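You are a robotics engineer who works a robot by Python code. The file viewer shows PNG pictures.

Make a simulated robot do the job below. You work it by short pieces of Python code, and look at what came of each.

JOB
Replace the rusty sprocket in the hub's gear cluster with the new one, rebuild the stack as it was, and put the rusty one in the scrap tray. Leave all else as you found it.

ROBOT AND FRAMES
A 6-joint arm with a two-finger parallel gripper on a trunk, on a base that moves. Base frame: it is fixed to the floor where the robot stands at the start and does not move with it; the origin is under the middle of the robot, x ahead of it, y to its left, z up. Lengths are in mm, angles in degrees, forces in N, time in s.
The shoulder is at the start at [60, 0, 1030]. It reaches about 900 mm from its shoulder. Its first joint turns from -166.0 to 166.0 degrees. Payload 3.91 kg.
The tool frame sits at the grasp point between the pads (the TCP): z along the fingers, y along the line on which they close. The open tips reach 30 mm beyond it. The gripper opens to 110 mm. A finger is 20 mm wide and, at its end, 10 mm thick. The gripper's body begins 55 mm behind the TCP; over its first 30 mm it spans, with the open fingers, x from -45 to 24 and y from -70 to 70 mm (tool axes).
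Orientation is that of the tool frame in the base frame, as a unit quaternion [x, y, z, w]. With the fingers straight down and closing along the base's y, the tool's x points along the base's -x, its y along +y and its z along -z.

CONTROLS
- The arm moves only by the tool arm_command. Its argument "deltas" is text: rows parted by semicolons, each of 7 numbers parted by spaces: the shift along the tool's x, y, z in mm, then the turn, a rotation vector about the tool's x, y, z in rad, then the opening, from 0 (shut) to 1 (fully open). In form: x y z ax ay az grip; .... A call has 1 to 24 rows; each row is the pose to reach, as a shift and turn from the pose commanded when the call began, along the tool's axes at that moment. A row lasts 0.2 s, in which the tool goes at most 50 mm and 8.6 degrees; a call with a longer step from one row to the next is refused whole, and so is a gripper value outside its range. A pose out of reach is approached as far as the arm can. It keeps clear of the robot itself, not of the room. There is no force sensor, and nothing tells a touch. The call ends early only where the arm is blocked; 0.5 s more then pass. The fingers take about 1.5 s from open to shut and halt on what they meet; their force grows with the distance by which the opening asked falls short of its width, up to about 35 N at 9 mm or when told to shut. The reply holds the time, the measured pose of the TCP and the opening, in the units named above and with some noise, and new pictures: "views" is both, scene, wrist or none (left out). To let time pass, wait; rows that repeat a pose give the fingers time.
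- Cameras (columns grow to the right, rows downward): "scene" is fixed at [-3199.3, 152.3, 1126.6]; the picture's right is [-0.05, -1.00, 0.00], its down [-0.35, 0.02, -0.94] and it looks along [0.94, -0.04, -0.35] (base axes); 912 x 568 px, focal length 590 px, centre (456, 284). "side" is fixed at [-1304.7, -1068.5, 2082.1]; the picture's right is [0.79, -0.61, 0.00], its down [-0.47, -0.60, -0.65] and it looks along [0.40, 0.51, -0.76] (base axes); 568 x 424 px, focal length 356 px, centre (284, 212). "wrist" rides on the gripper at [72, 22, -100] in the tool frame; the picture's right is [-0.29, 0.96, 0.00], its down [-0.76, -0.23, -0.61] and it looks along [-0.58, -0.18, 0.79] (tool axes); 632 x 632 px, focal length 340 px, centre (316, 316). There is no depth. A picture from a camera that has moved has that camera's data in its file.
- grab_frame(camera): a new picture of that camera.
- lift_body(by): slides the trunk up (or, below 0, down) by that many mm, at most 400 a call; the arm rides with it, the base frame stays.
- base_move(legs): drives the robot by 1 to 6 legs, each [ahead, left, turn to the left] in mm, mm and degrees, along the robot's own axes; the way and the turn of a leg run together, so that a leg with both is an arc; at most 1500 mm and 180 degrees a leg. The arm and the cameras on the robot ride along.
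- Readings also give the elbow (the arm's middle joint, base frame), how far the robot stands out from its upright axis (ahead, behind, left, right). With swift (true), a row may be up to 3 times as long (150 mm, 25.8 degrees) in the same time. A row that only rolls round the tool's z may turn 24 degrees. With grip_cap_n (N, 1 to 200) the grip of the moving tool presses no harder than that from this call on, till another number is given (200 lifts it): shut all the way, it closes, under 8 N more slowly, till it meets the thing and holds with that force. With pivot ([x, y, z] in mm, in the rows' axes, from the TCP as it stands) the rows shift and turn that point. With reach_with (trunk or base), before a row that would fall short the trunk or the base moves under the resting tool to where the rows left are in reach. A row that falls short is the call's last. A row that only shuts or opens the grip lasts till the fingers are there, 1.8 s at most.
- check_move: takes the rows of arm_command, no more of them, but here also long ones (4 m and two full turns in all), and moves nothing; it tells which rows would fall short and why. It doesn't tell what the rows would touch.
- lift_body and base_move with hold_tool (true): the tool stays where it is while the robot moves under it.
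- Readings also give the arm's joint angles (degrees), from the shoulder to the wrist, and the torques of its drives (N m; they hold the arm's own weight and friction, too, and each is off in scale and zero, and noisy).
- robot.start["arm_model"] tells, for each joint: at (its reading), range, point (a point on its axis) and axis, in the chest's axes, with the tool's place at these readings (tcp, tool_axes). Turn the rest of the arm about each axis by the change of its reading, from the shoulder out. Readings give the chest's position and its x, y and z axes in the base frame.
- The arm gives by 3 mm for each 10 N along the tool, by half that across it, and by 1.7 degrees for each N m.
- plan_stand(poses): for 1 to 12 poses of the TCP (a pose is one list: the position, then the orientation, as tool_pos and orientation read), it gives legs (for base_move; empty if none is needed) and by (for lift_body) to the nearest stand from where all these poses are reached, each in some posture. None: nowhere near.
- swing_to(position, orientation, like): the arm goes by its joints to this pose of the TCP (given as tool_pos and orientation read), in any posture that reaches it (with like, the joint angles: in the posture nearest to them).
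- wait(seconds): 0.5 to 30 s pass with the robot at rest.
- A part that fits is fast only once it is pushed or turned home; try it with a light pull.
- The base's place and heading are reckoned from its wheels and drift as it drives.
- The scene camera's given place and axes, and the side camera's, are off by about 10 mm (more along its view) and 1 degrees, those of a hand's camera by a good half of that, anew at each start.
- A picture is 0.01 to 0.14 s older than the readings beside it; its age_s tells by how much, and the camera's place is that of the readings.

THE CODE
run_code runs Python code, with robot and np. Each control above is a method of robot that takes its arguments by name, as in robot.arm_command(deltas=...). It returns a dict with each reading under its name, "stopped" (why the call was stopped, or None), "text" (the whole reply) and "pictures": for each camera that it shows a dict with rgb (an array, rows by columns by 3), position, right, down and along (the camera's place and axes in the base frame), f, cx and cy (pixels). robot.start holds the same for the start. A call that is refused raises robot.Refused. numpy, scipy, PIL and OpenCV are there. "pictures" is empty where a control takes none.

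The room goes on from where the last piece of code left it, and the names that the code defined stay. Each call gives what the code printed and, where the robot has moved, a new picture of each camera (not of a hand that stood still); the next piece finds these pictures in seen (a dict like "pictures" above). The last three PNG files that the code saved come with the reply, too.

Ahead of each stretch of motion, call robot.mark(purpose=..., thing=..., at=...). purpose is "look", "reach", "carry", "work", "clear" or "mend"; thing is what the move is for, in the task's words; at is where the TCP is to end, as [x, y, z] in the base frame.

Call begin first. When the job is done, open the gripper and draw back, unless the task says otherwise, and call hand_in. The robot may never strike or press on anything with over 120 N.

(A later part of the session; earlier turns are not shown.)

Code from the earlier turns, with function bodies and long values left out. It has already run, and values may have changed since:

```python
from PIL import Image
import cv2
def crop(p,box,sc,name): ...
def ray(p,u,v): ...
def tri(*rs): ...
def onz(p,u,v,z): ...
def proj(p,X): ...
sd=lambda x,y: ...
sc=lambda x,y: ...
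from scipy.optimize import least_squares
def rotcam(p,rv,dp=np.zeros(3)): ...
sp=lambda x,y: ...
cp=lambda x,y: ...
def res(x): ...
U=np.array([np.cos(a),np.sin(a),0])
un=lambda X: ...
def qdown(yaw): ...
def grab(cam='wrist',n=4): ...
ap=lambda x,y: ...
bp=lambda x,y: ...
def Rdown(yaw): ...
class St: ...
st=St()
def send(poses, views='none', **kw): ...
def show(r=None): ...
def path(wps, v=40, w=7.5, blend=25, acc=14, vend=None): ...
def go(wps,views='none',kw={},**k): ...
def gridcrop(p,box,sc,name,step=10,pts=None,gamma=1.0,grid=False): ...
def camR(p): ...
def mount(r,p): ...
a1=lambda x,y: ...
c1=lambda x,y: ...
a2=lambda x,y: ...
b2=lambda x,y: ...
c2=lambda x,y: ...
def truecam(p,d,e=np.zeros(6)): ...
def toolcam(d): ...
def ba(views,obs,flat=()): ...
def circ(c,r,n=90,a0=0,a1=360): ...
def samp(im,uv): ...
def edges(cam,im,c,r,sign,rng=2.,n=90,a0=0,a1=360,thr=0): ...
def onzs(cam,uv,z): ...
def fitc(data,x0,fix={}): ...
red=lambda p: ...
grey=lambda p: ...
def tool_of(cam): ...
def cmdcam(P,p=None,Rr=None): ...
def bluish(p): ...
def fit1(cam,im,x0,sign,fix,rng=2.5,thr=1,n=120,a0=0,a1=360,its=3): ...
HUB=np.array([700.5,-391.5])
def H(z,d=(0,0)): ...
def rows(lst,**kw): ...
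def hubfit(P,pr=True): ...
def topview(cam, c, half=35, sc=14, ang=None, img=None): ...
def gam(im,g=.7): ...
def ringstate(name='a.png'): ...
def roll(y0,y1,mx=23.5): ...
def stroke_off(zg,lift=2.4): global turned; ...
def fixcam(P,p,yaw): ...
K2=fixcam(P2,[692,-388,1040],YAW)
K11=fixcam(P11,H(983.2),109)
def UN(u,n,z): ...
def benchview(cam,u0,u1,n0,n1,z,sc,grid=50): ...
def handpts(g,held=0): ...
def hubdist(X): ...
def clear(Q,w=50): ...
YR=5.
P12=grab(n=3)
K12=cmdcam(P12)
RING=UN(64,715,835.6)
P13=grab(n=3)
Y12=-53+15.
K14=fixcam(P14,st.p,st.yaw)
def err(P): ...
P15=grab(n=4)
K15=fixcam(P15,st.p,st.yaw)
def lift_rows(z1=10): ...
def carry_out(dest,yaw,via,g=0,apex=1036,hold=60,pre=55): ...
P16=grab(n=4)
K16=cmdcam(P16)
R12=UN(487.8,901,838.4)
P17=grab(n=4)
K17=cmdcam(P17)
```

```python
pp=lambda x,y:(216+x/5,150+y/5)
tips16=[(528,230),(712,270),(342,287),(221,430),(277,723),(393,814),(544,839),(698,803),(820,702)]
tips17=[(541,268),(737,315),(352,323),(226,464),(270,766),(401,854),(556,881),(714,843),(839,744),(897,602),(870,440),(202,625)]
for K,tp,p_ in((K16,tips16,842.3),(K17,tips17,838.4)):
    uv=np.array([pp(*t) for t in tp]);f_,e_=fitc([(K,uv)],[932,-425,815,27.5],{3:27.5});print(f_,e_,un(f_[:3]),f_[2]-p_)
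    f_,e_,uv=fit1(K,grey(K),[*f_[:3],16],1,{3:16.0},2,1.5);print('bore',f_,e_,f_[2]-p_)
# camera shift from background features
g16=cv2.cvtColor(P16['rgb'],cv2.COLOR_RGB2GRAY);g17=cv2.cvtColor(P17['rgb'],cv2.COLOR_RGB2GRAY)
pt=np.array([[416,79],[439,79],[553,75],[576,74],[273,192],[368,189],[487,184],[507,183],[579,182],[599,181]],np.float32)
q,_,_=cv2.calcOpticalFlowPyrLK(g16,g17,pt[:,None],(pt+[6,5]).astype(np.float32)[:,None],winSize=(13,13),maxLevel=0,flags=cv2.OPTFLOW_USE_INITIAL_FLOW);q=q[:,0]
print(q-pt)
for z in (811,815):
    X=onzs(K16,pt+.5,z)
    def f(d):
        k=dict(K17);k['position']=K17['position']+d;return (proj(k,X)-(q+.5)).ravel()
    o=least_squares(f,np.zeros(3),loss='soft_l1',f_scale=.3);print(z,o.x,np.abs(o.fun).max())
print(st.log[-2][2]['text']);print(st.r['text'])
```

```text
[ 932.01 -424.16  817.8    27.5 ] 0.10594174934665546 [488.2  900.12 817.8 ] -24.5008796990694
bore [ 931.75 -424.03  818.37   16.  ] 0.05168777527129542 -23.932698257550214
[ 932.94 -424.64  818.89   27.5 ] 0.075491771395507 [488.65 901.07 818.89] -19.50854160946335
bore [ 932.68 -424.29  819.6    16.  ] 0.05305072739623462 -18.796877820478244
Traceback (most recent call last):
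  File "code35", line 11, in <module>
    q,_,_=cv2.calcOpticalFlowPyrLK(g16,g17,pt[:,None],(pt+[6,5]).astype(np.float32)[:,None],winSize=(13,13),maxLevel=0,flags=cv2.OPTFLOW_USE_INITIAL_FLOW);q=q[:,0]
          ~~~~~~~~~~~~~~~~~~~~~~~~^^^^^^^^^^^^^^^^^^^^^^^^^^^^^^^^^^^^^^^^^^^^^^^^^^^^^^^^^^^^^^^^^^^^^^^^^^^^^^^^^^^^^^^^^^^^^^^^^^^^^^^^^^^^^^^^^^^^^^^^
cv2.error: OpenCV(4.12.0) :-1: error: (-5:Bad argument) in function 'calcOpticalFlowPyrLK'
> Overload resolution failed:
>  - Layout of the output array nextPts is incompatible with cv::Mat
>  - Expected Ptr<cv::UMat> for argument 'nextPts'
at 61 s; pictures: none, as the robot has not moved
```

```python
def track(Pa,Pb,pt,guess,win=13):
    ga=cv2.cvtColor(Pa['rgb'],cv2.COLOR_RGB2GRAY);gb=cv2.cvtColor(Pb['rgb'],cv2.COLOR_RGB2GRAY)
    a_=np.ascontiguousarray(np.array(pt,np.float32).reshape(-1,1,2));b_=np.ascontiguousarray((a_+np.array(guess,np.float32)).astype(np.float32))
    q,_,_=cv2.calcOpticalFlowPyrLK(ga,gb,a_,b_,winSize=(win,win),maxLevel=1,flags=cv2.OPTFLOW_USE_INITIAL_FLOW);return q[:,0]
def camshift(Ka,Kb,pt,q,z):
    X=onzs(Ka,np.array(pt)+.5,z)
    def f(d):
        k=dict(Kb);k['position']=Kb['position']+d;return (proj(k,X)-(q+.5)).ravel()
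    o=least_squares(f,np.zeros(3),loss='soft_l1',f_scale=.3);return o.x,np.abs(o.fun).max()
q=track(P16,P17,pt,[6,5]);print(q-pt);print(camshift(K16,K17,pt,q,816))
pt2=np.array([[423,111],[456,148],[587,14],[523,233],[545,262],[481,271],[497,292]],float)
q=track(P12,P13,pt2,[4,3]);print(q-pt2);print(camshift(K12,cmdcam(P13,RING,Rdown(YR)),pt2,q,812))
gridcrop(P17,(470,165,632,330),7,'a.png',gamma=.55)
gridcrop(P13,(490,130,632,320),6,'b.png',gamma=.55)
```

```text
[[ 6.03  3.91]
 [ 6.91  3.82]
 [10.56  3.83]
 [11.59  3.49]
 [ 0.88  6.37]
 [ 3.86  5.94]
 [ 7.21  6.16]
 [ 7.5   6.48]
 [ 9.53  6.36]
 [10.45  6.15]]
(array([-0.84,  0.27, -0.85]), np.float64(0.3794470645108561))
[[3.01 1.64]
 [3.23 2.15]
 [6.37 0.02]
 [3.53 2.72]
 [2.88 3.04]
 [2.42 3.54]
 [2.57 1.99]]
(array([-0.24, -0.29,  0.8 ]), np.float64(1.1525684448070592))
at 61 s; pictures: a.png, b.png
```

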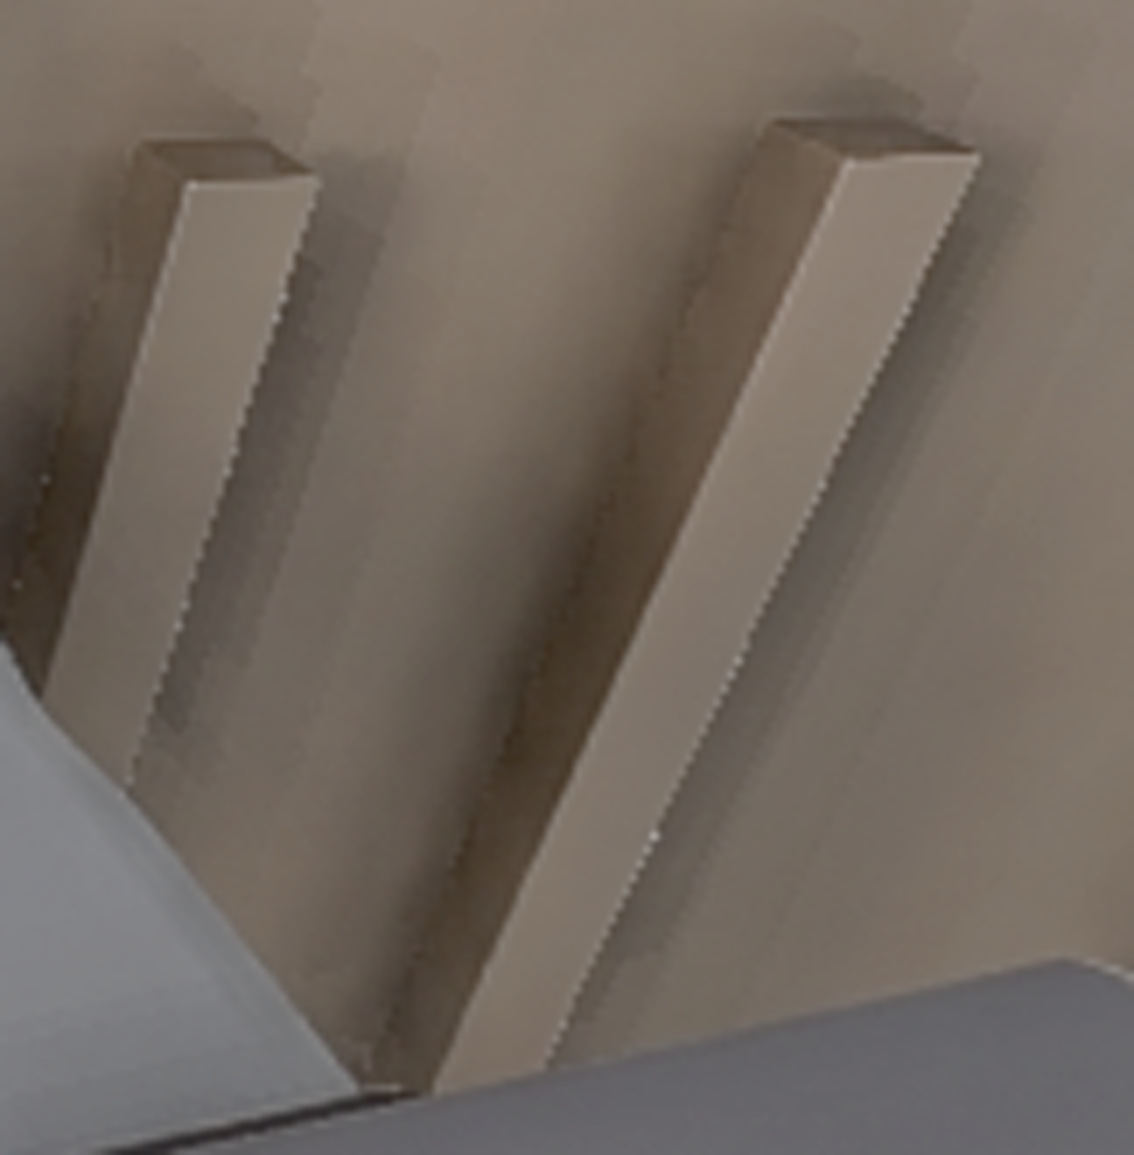

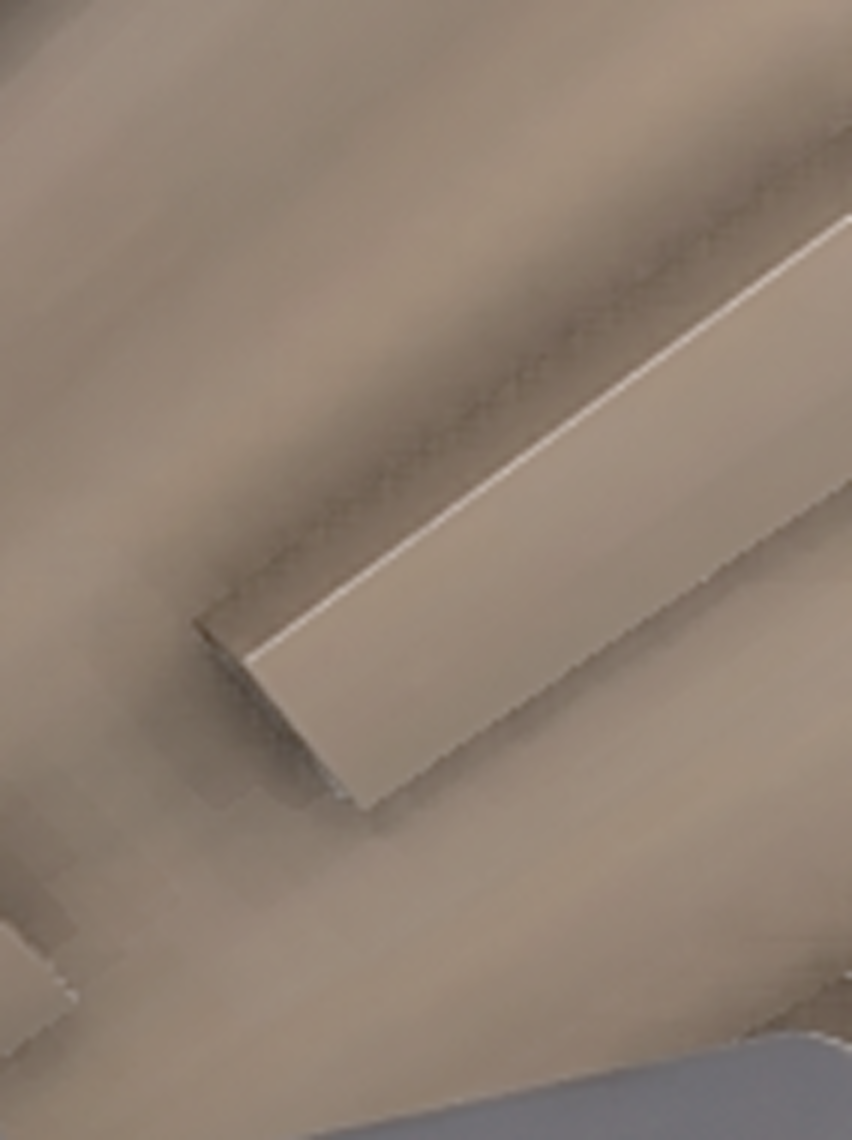

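```python
def height(K,top,bot,z):
    X=onz(K,*top,z);hs=np.linspace(0,15,151);d=np.linalg.norm(proj(K,X-hs[:,None]*[0,0,1])-bot,axis=1);return hs[d.argmin()],d.min(),un(X)
print(height(K17,(470+846/7,165+161/7),(470+772/7,165+121/7),816),height(K17,(470+189/7,165+183/7),(470+141/7,165+143/7),816))
K13=cmdcam(P13,RING,Rdown(YR));print(height(K13,(490+245/6,130+661/6),(490+193/6,130+620/6),812))
p14=lambda x,y:(216+x/5,130+y/5)
t14=[(511,291),(685,330),(803,456),(836,605),(778,755),(338,347),(214,618)]
uv=np.array([p14(*t) for t in t14]);print(fitc([(K14,uv)],[*HUB,946.7,27.5],{0:HUB[0],1:HUB[1]}),fitc([(K14,uv)],[*HUB,946.7,27.5],{2:946.7}))
for K in (K14,K15):
    uv=edges(K,grey(K),H(946.7),16.3,1,1.2,n=40,a0=37+85,a1=37+150,thr=1);uv2=edges(K,grey(K),H(946.7),16.3,1,1.2,n=30,a0=37-10,a1=37+38,thr=1)
    for u_ in (uv,uv2):
        X=onzs(K,u_,946.7);print(np.median(np.linalg.norm(X[:,:2]-HUB,axis=1)))
```

```text
(np.float64(6.0), np.float64(0.5760303815395071), array([581.27, 872.9 , 816.  ])) (np.float64(6.1000000000000005), np.float64(0.49901058918462976), array([548.94, 872.68, 816.  ]))
(np.float64(6.6000000000000005), np.float64(0.43026103430442614), array([116.78, 654.05, 812.  ]))
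(array([ 700.5 , -391.5 ,  946.58,   27.96]), np.float64(0.21902184277523773)) (array([ 700.58, -390.71,  946.7 ,   27.49]), np.float64(0.1438819438857024))
16.50069642912856
15.848261994285924
16.3056183497107
15.80807764811128
at 61 s; pictures: none, as the robot has not moved
```

```python
gridcrop(P17,(276,220,376,320),11,'a.png',gamma=.45)
gridcrop(P16,(272,212,372,312),11,'b.png',gamma=.45)
```

```text
at 61 s; pictures: a.png, b.png
```

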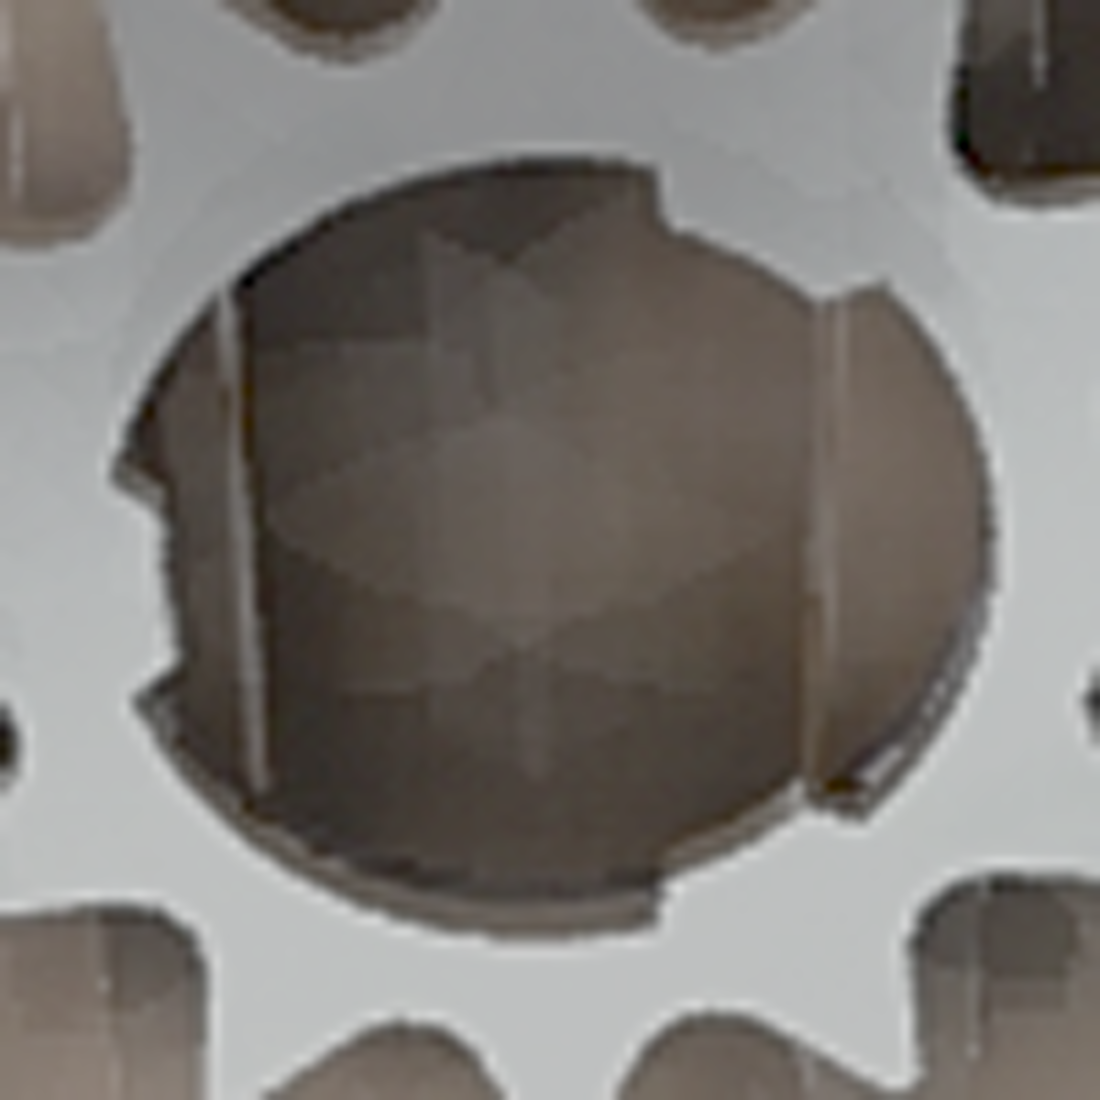

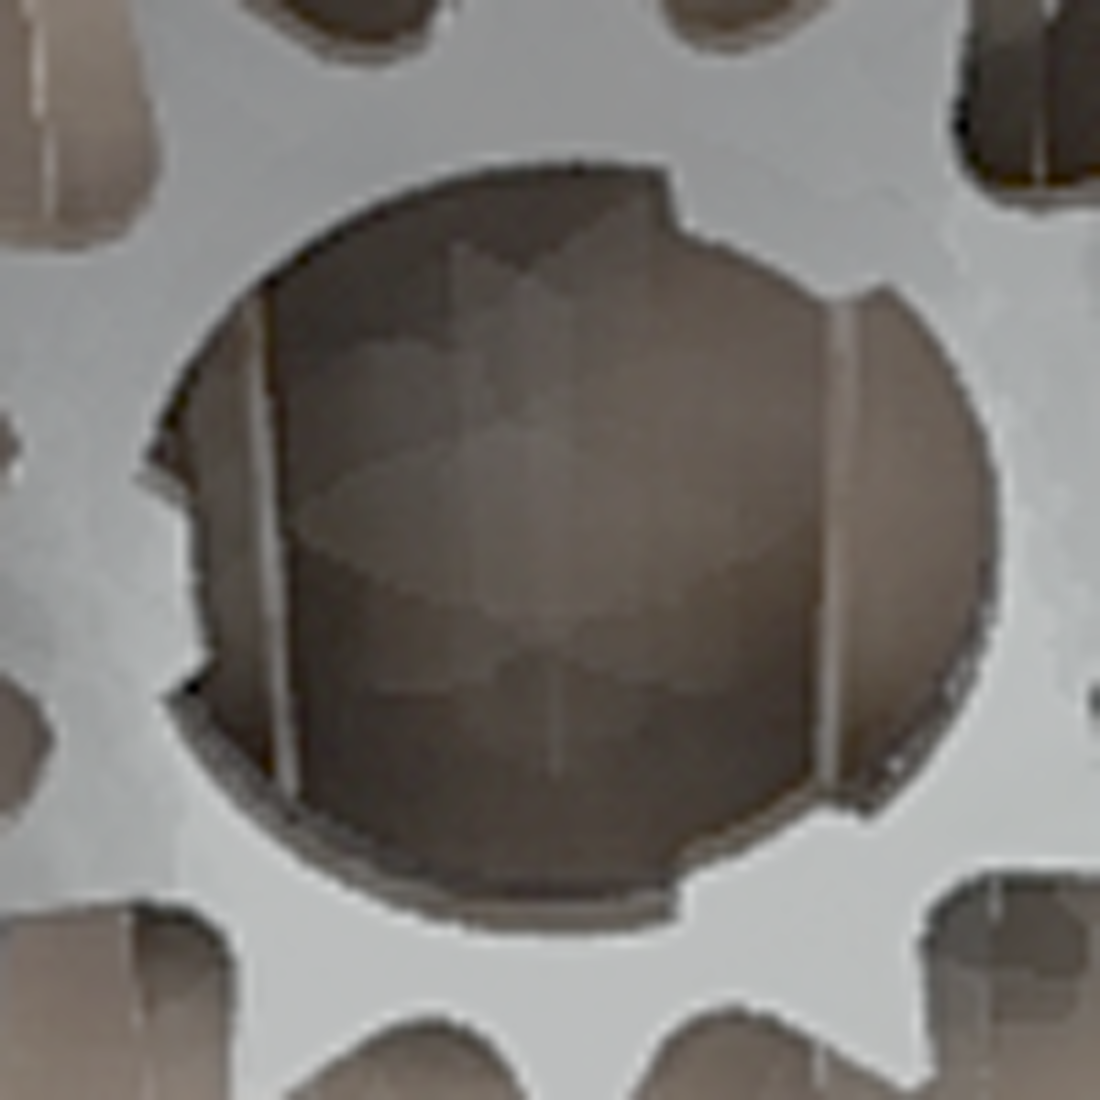

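```python
park={12:dict(p=np.array([932.8,-424.5,819.2]),yaw=Y12,P=P17,cmd=R12.copy())}
def back_to_hub(z,yaw,g,via,up=70,apex=1034,d=(0,0)):
    p=st.p.copy()
    wp=[(p+[0,0,up],st.yaw,st.g),(via,(st.yaw+yaw)/2,g),(H(apex,d),yaw,g),(H(z,d),yaw,g)]
    k=dict(blend=[35,70,18],w=8.3,acc=12)
    Q=path(wp,**k);print(len(Q),'clear',np.min(clear(Q[:-3],g),0))
    return go(wp,**k)
Y14=-53+180/14
robot.mark(purpose="reach",thing="next part of the gear cluster",at=list(H(980)))
r=back_to_hub(980,Y14,72,UN(440,852,1010))
P18=grab(n=4);e=err(P18);K18=fixcam(P18,st.p,st.yaw)
gridcrop(P18,(216,130,436,350),5,'a.png',gamma=.8)
Image.fromarray(gam(topview(K18,H(941.7),40,14))).save('b.png')
```

```text
14 clear [ 81  27 132]
t 64.9 cmd [ 700.5 -391.5  980. ] meas-cmd [-0.7  0.5  1.1] rot [-0.11, 0.04, 0.16] w 71.9 
  J [57.8, 20.3, 0.0, 100.2, -0.2, 59.4, -17.6] 
  tq [0.4, -10.84, -0.02, -5.6, 0.1, 0.09, -0.1] chest [440.9, -75.5, 1029.3] stop None
disc [ 701.57 -391.56  913.29   63.19] 0.06 104
at 65 s; pictures: scene, wrist, side, a.png, b.png
```

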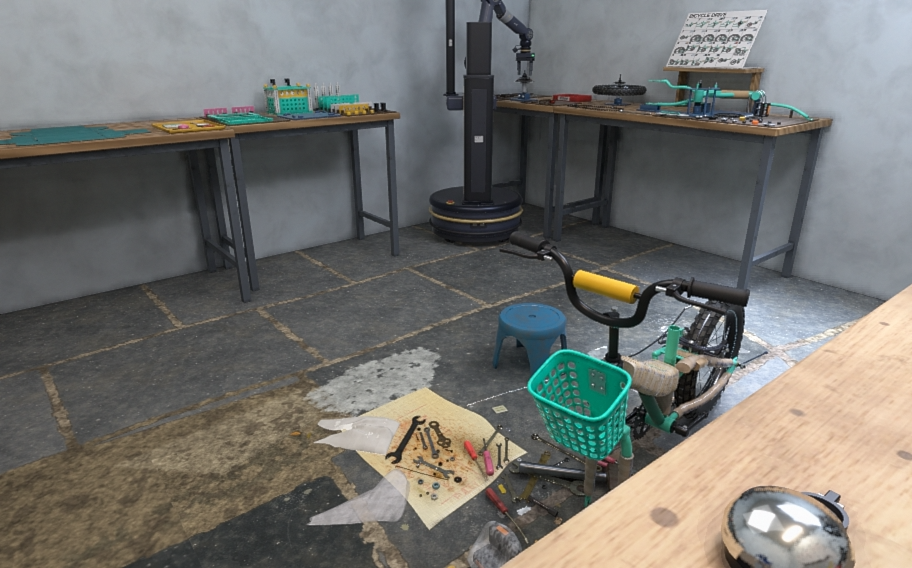

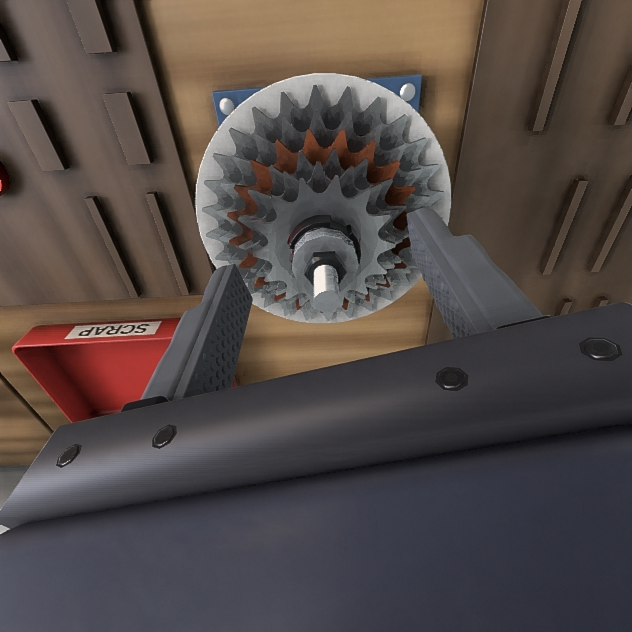

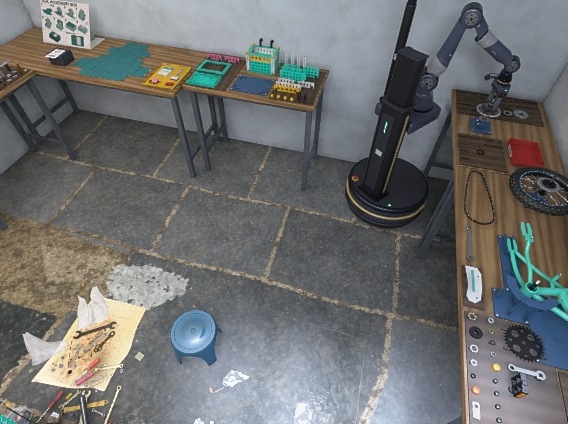

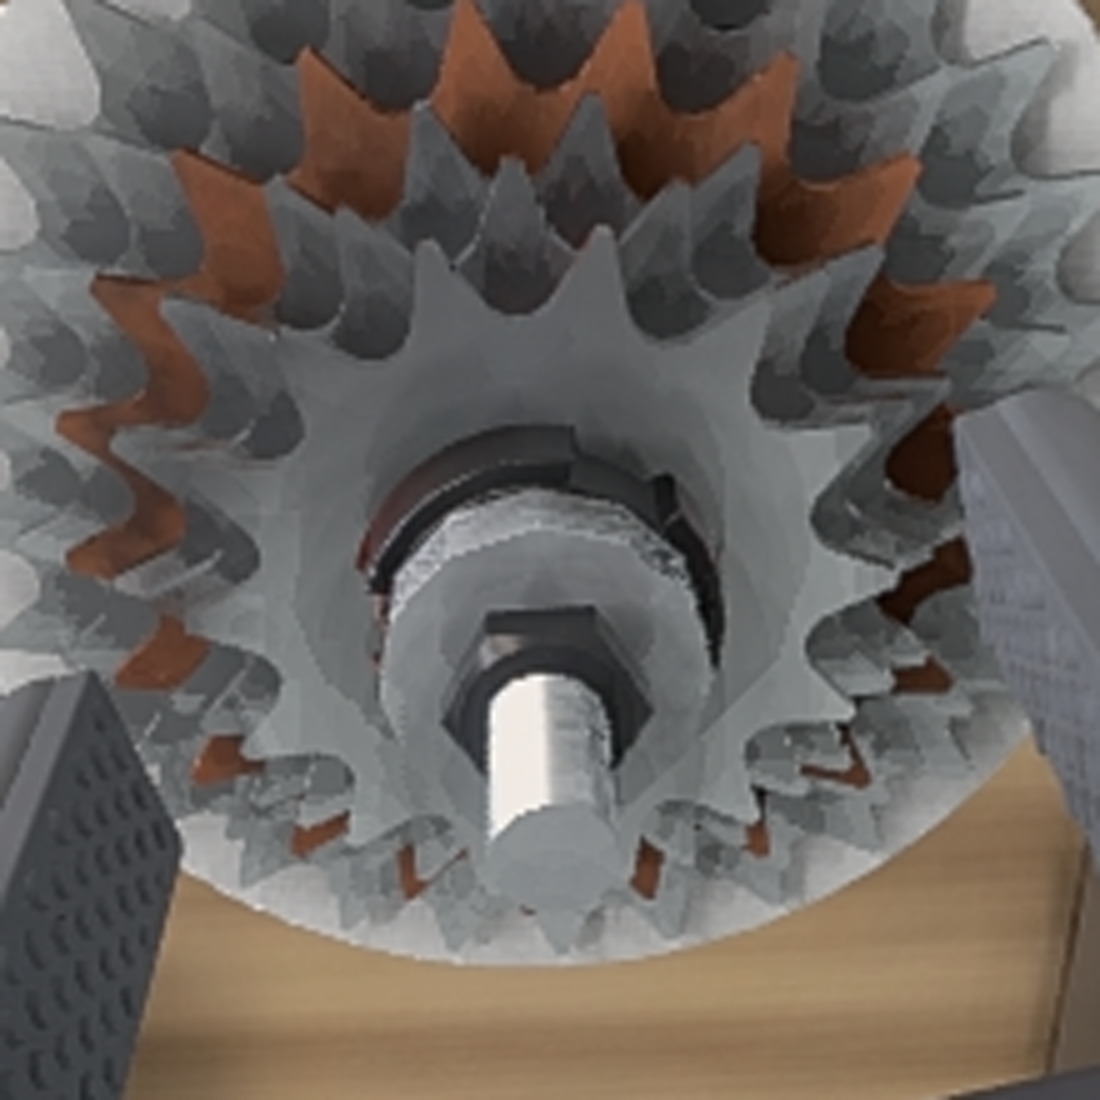

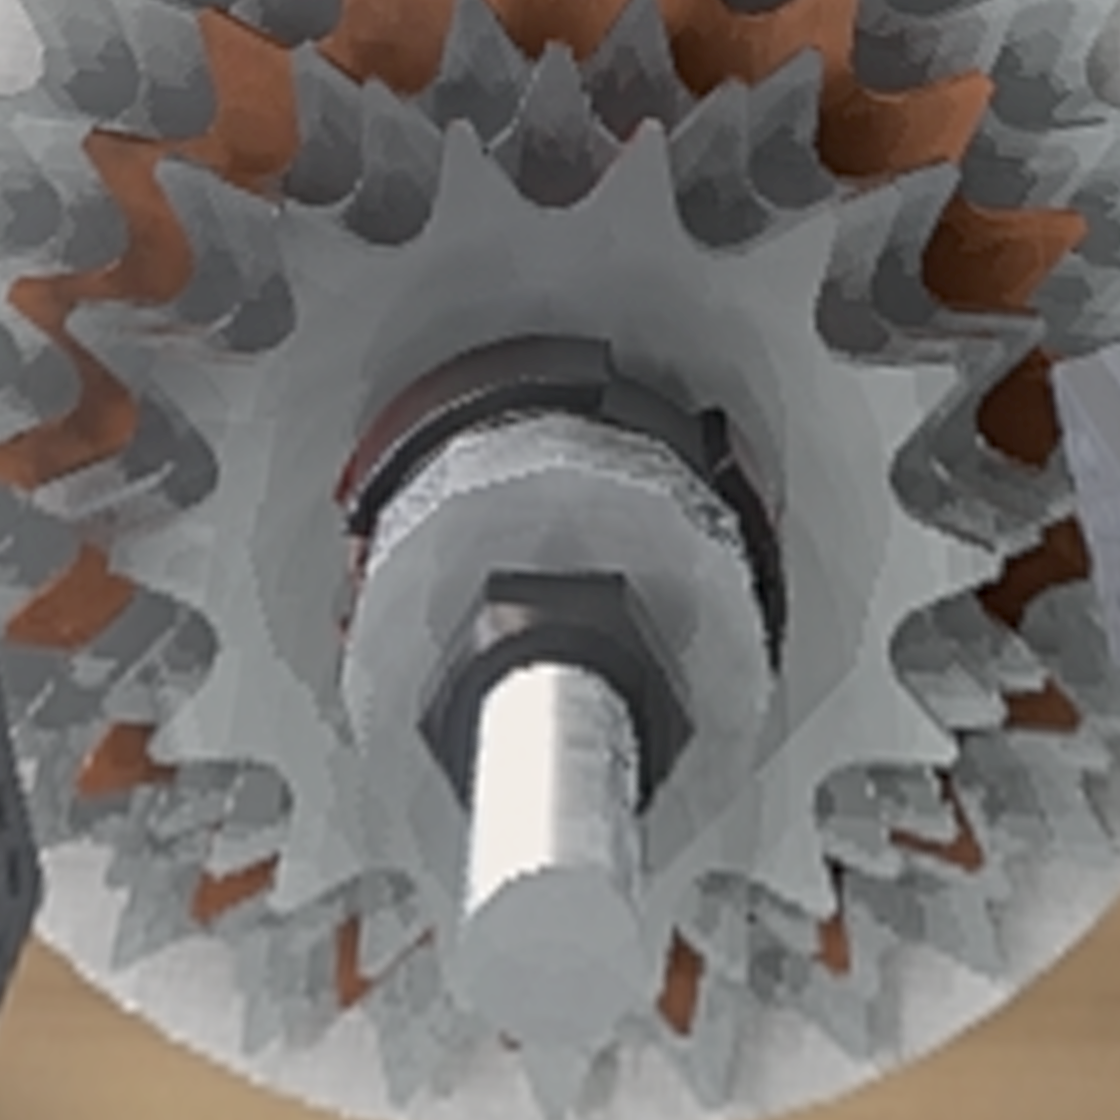

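```python
def grip_on_hub(ztrue,e,yaw,g1):
    G=H(ztrue)+e;p0=st.p.copy();g0=st.g
    r=rows([(np.r_[G[:2],p0[2]-.4*(p0[2]-G[2])],yaw,(2*g0+g1)/3),(G+[0,0,1.5],yaw,(g0+2*g1)/3),(G,yaw,g1),(G,yaw,0)])
    P=grab(n=4);e2=err(P);print('true tcp',st.p-e2);K=fixcam(P,st.p,st.yaw)
    gridcrop(P,(206,140,446,380),4.5,'a.png',gamma=.8);return P,K,e2
robot.mark(purpose="reach",thing="14-tooth sprocket",at=list(H(967.9)+e))
P19,K19,e19=grip_on_hub(967.9,e,Y14,68)
```

```text
t 66.6 cmd [ 701.57 -391.56  965.89] meas-cmd [ 1.13 -0.64  0.91] rot [-0.11, 0.04, 0.16] w 59.7 
  J [57.5, 21.8, 0.0, 101.0, -0.3, 57.1, -17.3] 
  tq [0.26, -10.9, 0.15, -5.42, 0.18, 0.11, -0.06] chest [440.8, -75.5, 1029.3] stop None
disc [ 700.65 -391.33  913.06   63.19] 0.07 102
true tcp [ 701.42 -391.74  968.13]
at 67 s; pictures: scene, wrist, side, a.png
```

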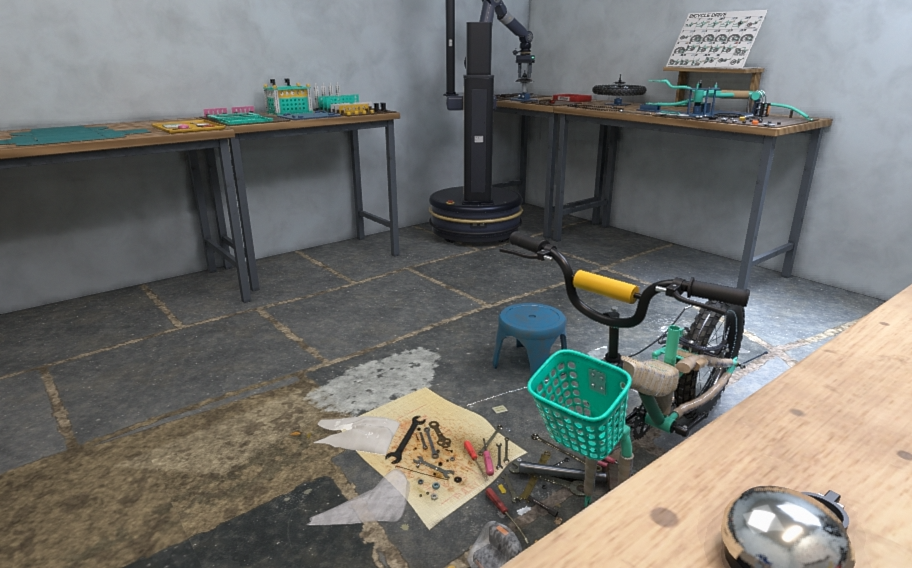

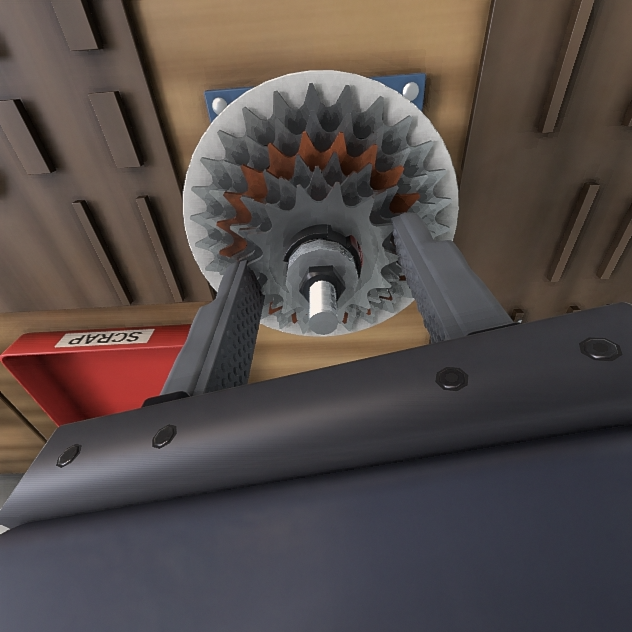

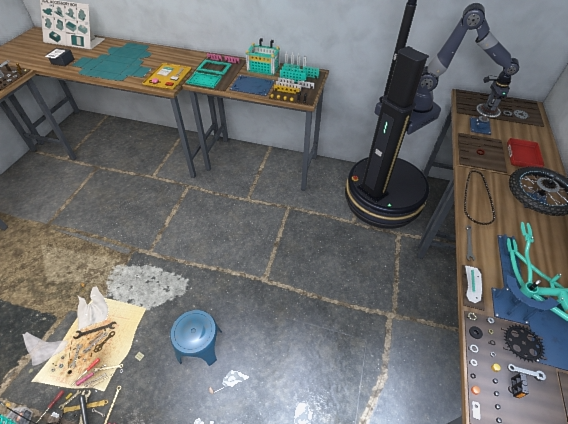

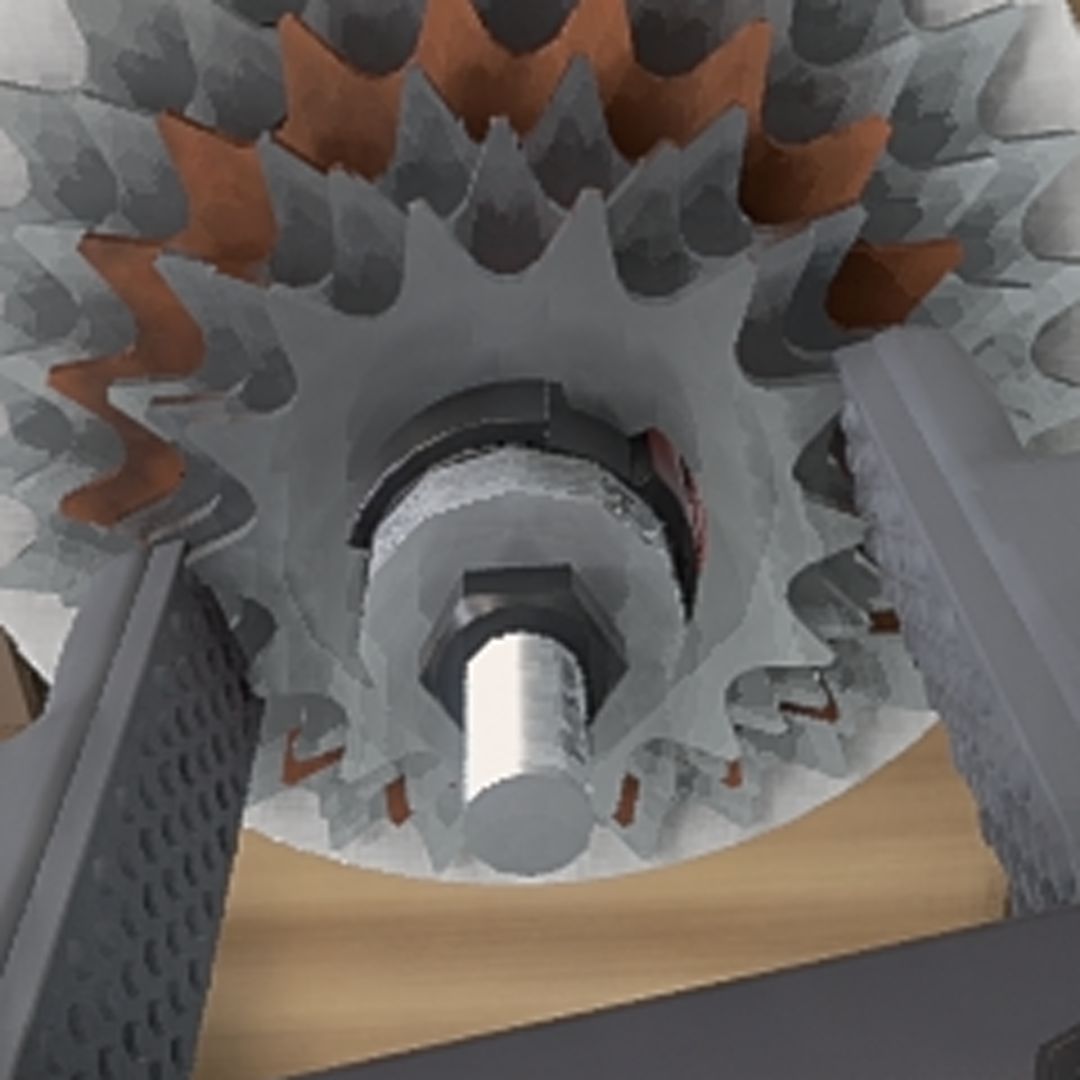

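```python
R14=UN(569.7,906,846.8)
robot.mark(purpose="carry",thing="14-tooth sprocket to its rest",at=list(R14))
r=carry_out(R14,Y14,UN(505,860,1010))
P20=grab(n=4);K20=cmdcam(P20)
f_,e_,uv=fit1(K20,grey(K20),[*(st.p+[0,0,-26.4]),16],1,{3:16.05},2,1.5);print('bore',f_,e_,f_[:3]-st.p)
Image.fromarray(benchview(K20,470,650,820,980,814,6,grid=20)).save('a.png')
gridcrop(P20,(236,170,416,350),6,'b.png',gamma=.5)
```

```text
16 clear [103  34  51]
t 70.8 cmd [1000.6  -379.74  846.8 ] meas-cmd [0.3  0.44 0.3 ] rot [-0.18, 0.19, 0.16] w 59.7 
  J [31.3, 60.2, 0.0, 57.8, -0.3, 62.0, 8.9] 
  tq [0.69, -22.29, 0.01, -5.7, 0.11, 0.22, -0.08] chest [441.8, -75.6, 1029.3] stop None
bore [ 999.44 -378.34  822.48   16.05] 0.06397787704310431 [ -1.15   1.39 -24.32]
at 71 s; pictures: scene, wrist, side, a.png, b.png
```

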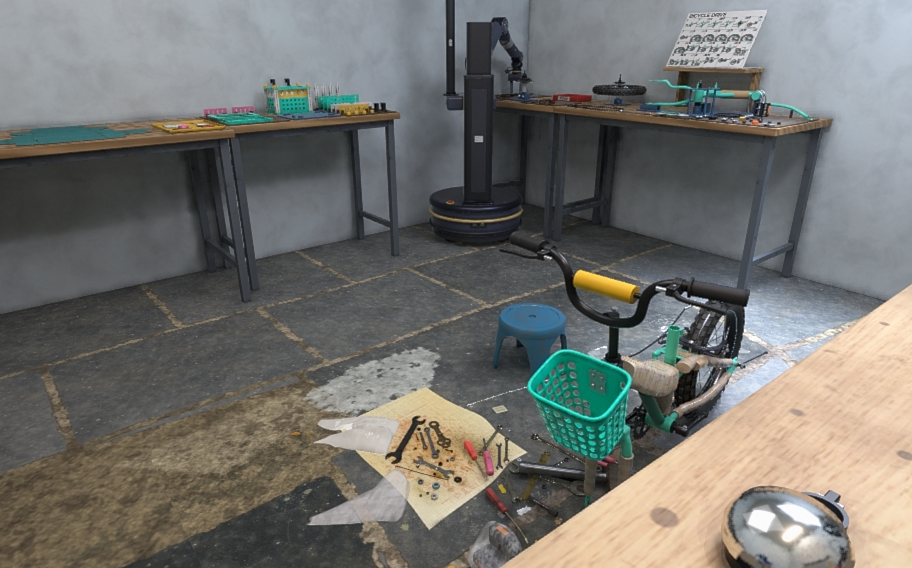

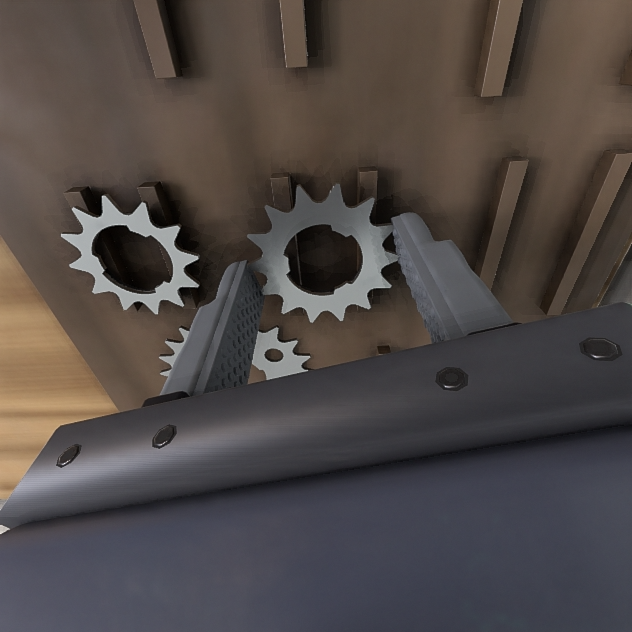

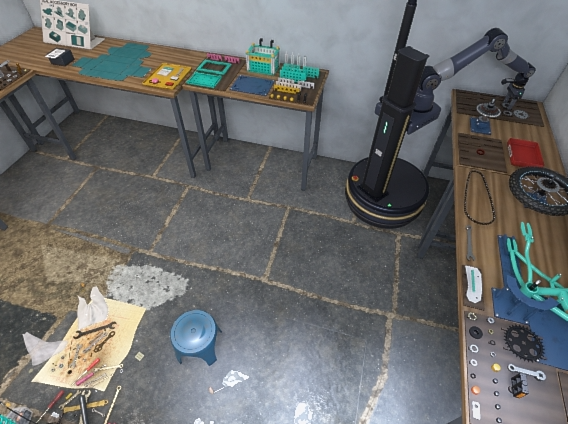

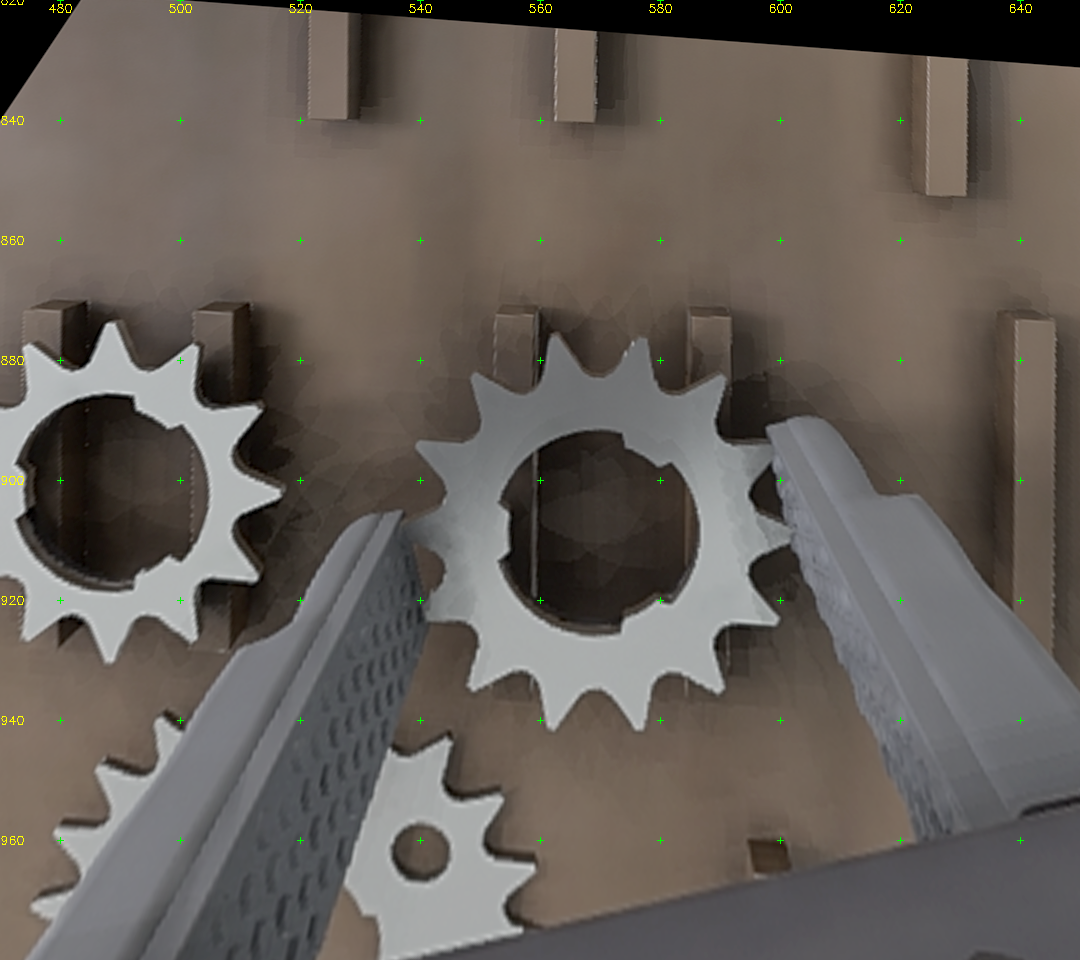

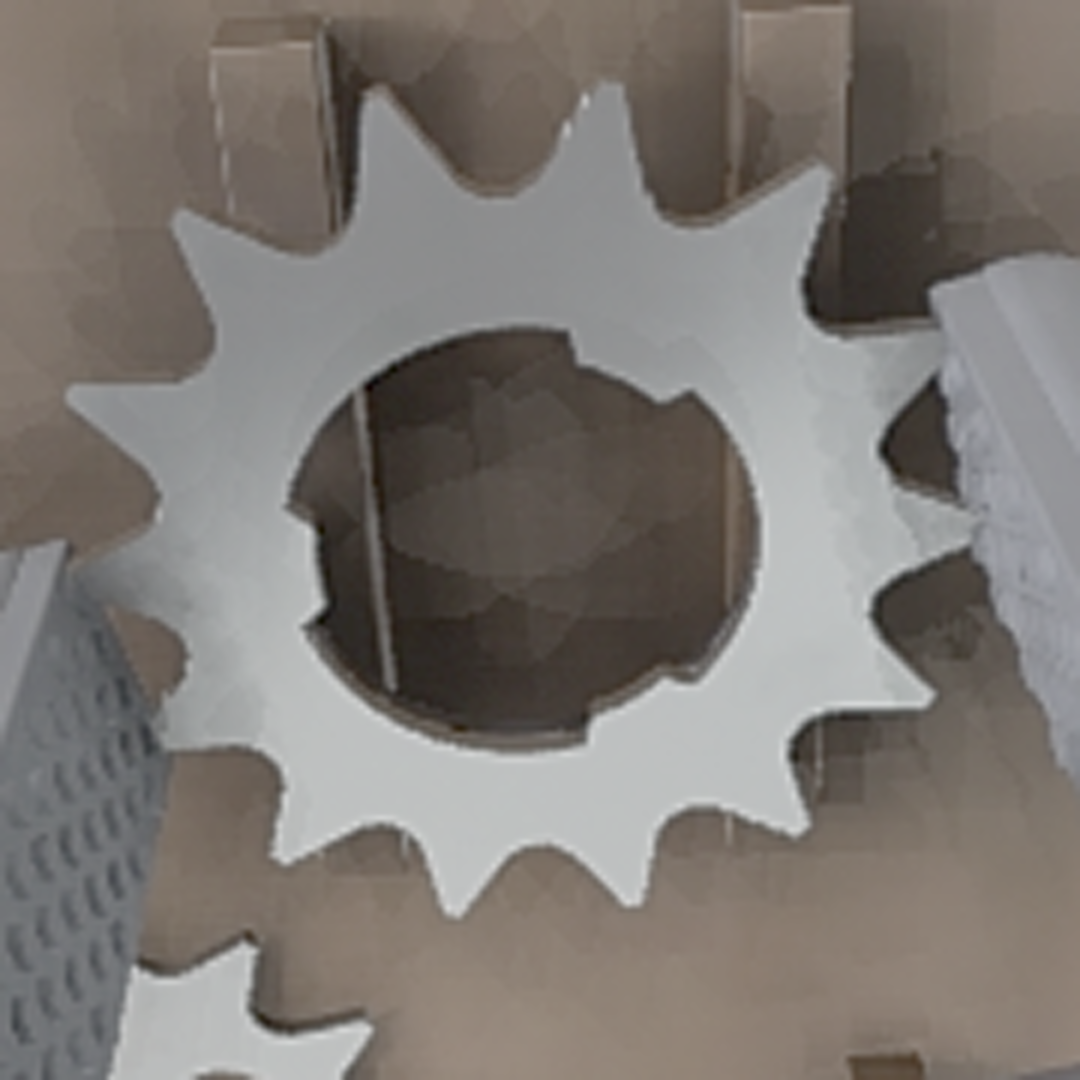

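```python
BR=16.3
def borefit(K,x0,rng=2.5,thr=1.5,r=None):
    f_,e_,uv=fit1(K,grey(K),[*x0,BR],1,{3:r or BR},rng,thr,n=180,its=2)
    X=onzs(K,uv,f_[2]);ok=np.abs(np.linalg.norm(X[:,:2]-f_[:2],axis=1)-f_[3])<.35
    f_,e_=fitc([(K,uv[ok])],f_,{3:r or BR});return f_[:3],e_,uv[ok]
b12,e_,uv=borefit(K20,UN(489.5,901,816.5));print(un(b12),e_,len(uv))
b14,e_,uv=borefit(K20,st.p+[0,0,-26]);print(un(b14),b14-st.p,e_,len(uv))
b,e_,uv=borefit(K17,[932.7,-424.3,817.5]);print(un(b),e_,len(uv))
b,e_,uv=borefit(K16,[932,-424.3,816.5]);print(un(b),b-(R12+[0,0,3.9]+.2*U),e_,len(uv))
```

```text
[489.64 901.15 816.  ] 0.0504377424506437 133
[569.59 905.18 820.7 ] [ -0.58   0.59 -26.1 ] 0.05655882097485154 134
[488.7  901.86 817.51] 0.05463071616642523 133
[488.08 901.04 816.21] [  0.09   0.01 -26.09] 0.046220512952697135 133
at 71 s; pictures: none, as the robot has not moved
```

```python
ref={12:dict(T=np.array([700.16,-391.84,972.97]),o=np.array([.09,.01,-26.09]),yaw=Y12,Pseat=P15,Kseat=K15,Khand=K16),
     14:dict(T=np.array([701.42,-391.74,968.13]),o=b14-st.p,yaw=Y14,Pseat=P19,Kseat=K19,Khand=K20)}
park[12]['p']=np.array(b)*0+UN(488.7,901.86,817.5)
def setdown(dest,gopen,key,oz=-26.1):
    r=rows([(np.r_[dest[:2],dest[2]+1.5],st.yaw,0),(dest,st.yaw,0),(dest,st.yaw,gopen)])
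    P=grab(n=3);K=cmdcam(P);b,e_,uv=borefit(K,st.p+[0,0,oz]);print('parked',key,un(b),'rel',b-st.p,round(e_,2),len(uv))
    park[key]=dict(p=b,yaw=st.yaw,P=P,K=K,cmd=st.p.copy());gridcrop(P,(206,140,446,380),3,'c.png',gamma=.6);return b
R14=UN(571.8,906,841.9)
robot.mark(purpose="carry",thing="14-tooth sprocket to its rest",at=list(R14))
b=setdown(R14,70,14)
assert abs(b[2]-st.p[2]+26)<3
Y16=-53+180/16
robot.mark(purpose="reach",thing="next part of the gear cluster",at=list(H(973)))
r=back_to_hub(973,Y16,80,UN(505,860,1005),apex=1032)
P21=grab(n=4);e=err(P21);K21=fixcam(P21,st.p,st.yaw)
gridcrop(P21,(206,130,446,370),4.5,'a.png',gamma=.8)
```

```text
t 71.7 cmd [1002.27 -378.47  841.9 ] meas-cmd [-0.17 -0.23 -0.1 ] rot [-0.14, 0.29, 0.16] w 69.3 
  J [31.1, 60.9, 0.0, 57.5, -0.3, 61.7, 9.1] 
  tq [0.08, -22.23, 0.24, -5.56, 0.04, 0.13, -0.02] chest [441.8, -75.6, 1029.3] stop None
parked 14 [571.21 904.7  817.22] rel [ -1.25   0.69 -24.68] 0.04 132
15 clear [98 22 49]
t 75.8 cmd [ 700.5 -391.5  973. ] meas-cmd [-1.4  1.2 -0.4] rot [0.36, -0.02, 0.17] w 79.9 
  J [57.9, 21.2, 0.0, 100.6, 0.1, 58.5, -16.1] 
  tq [0.26, -11.03, 0.12, -5.95, 0.11, 0.07, -0.1] chest [440.9, -75.5, 1029.3] stop None
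disc [ 701.13 -392.13  913.96   63.19] 0.09 102
at 76 s; pictures: scene, wrist, side, c.png, a.png
```

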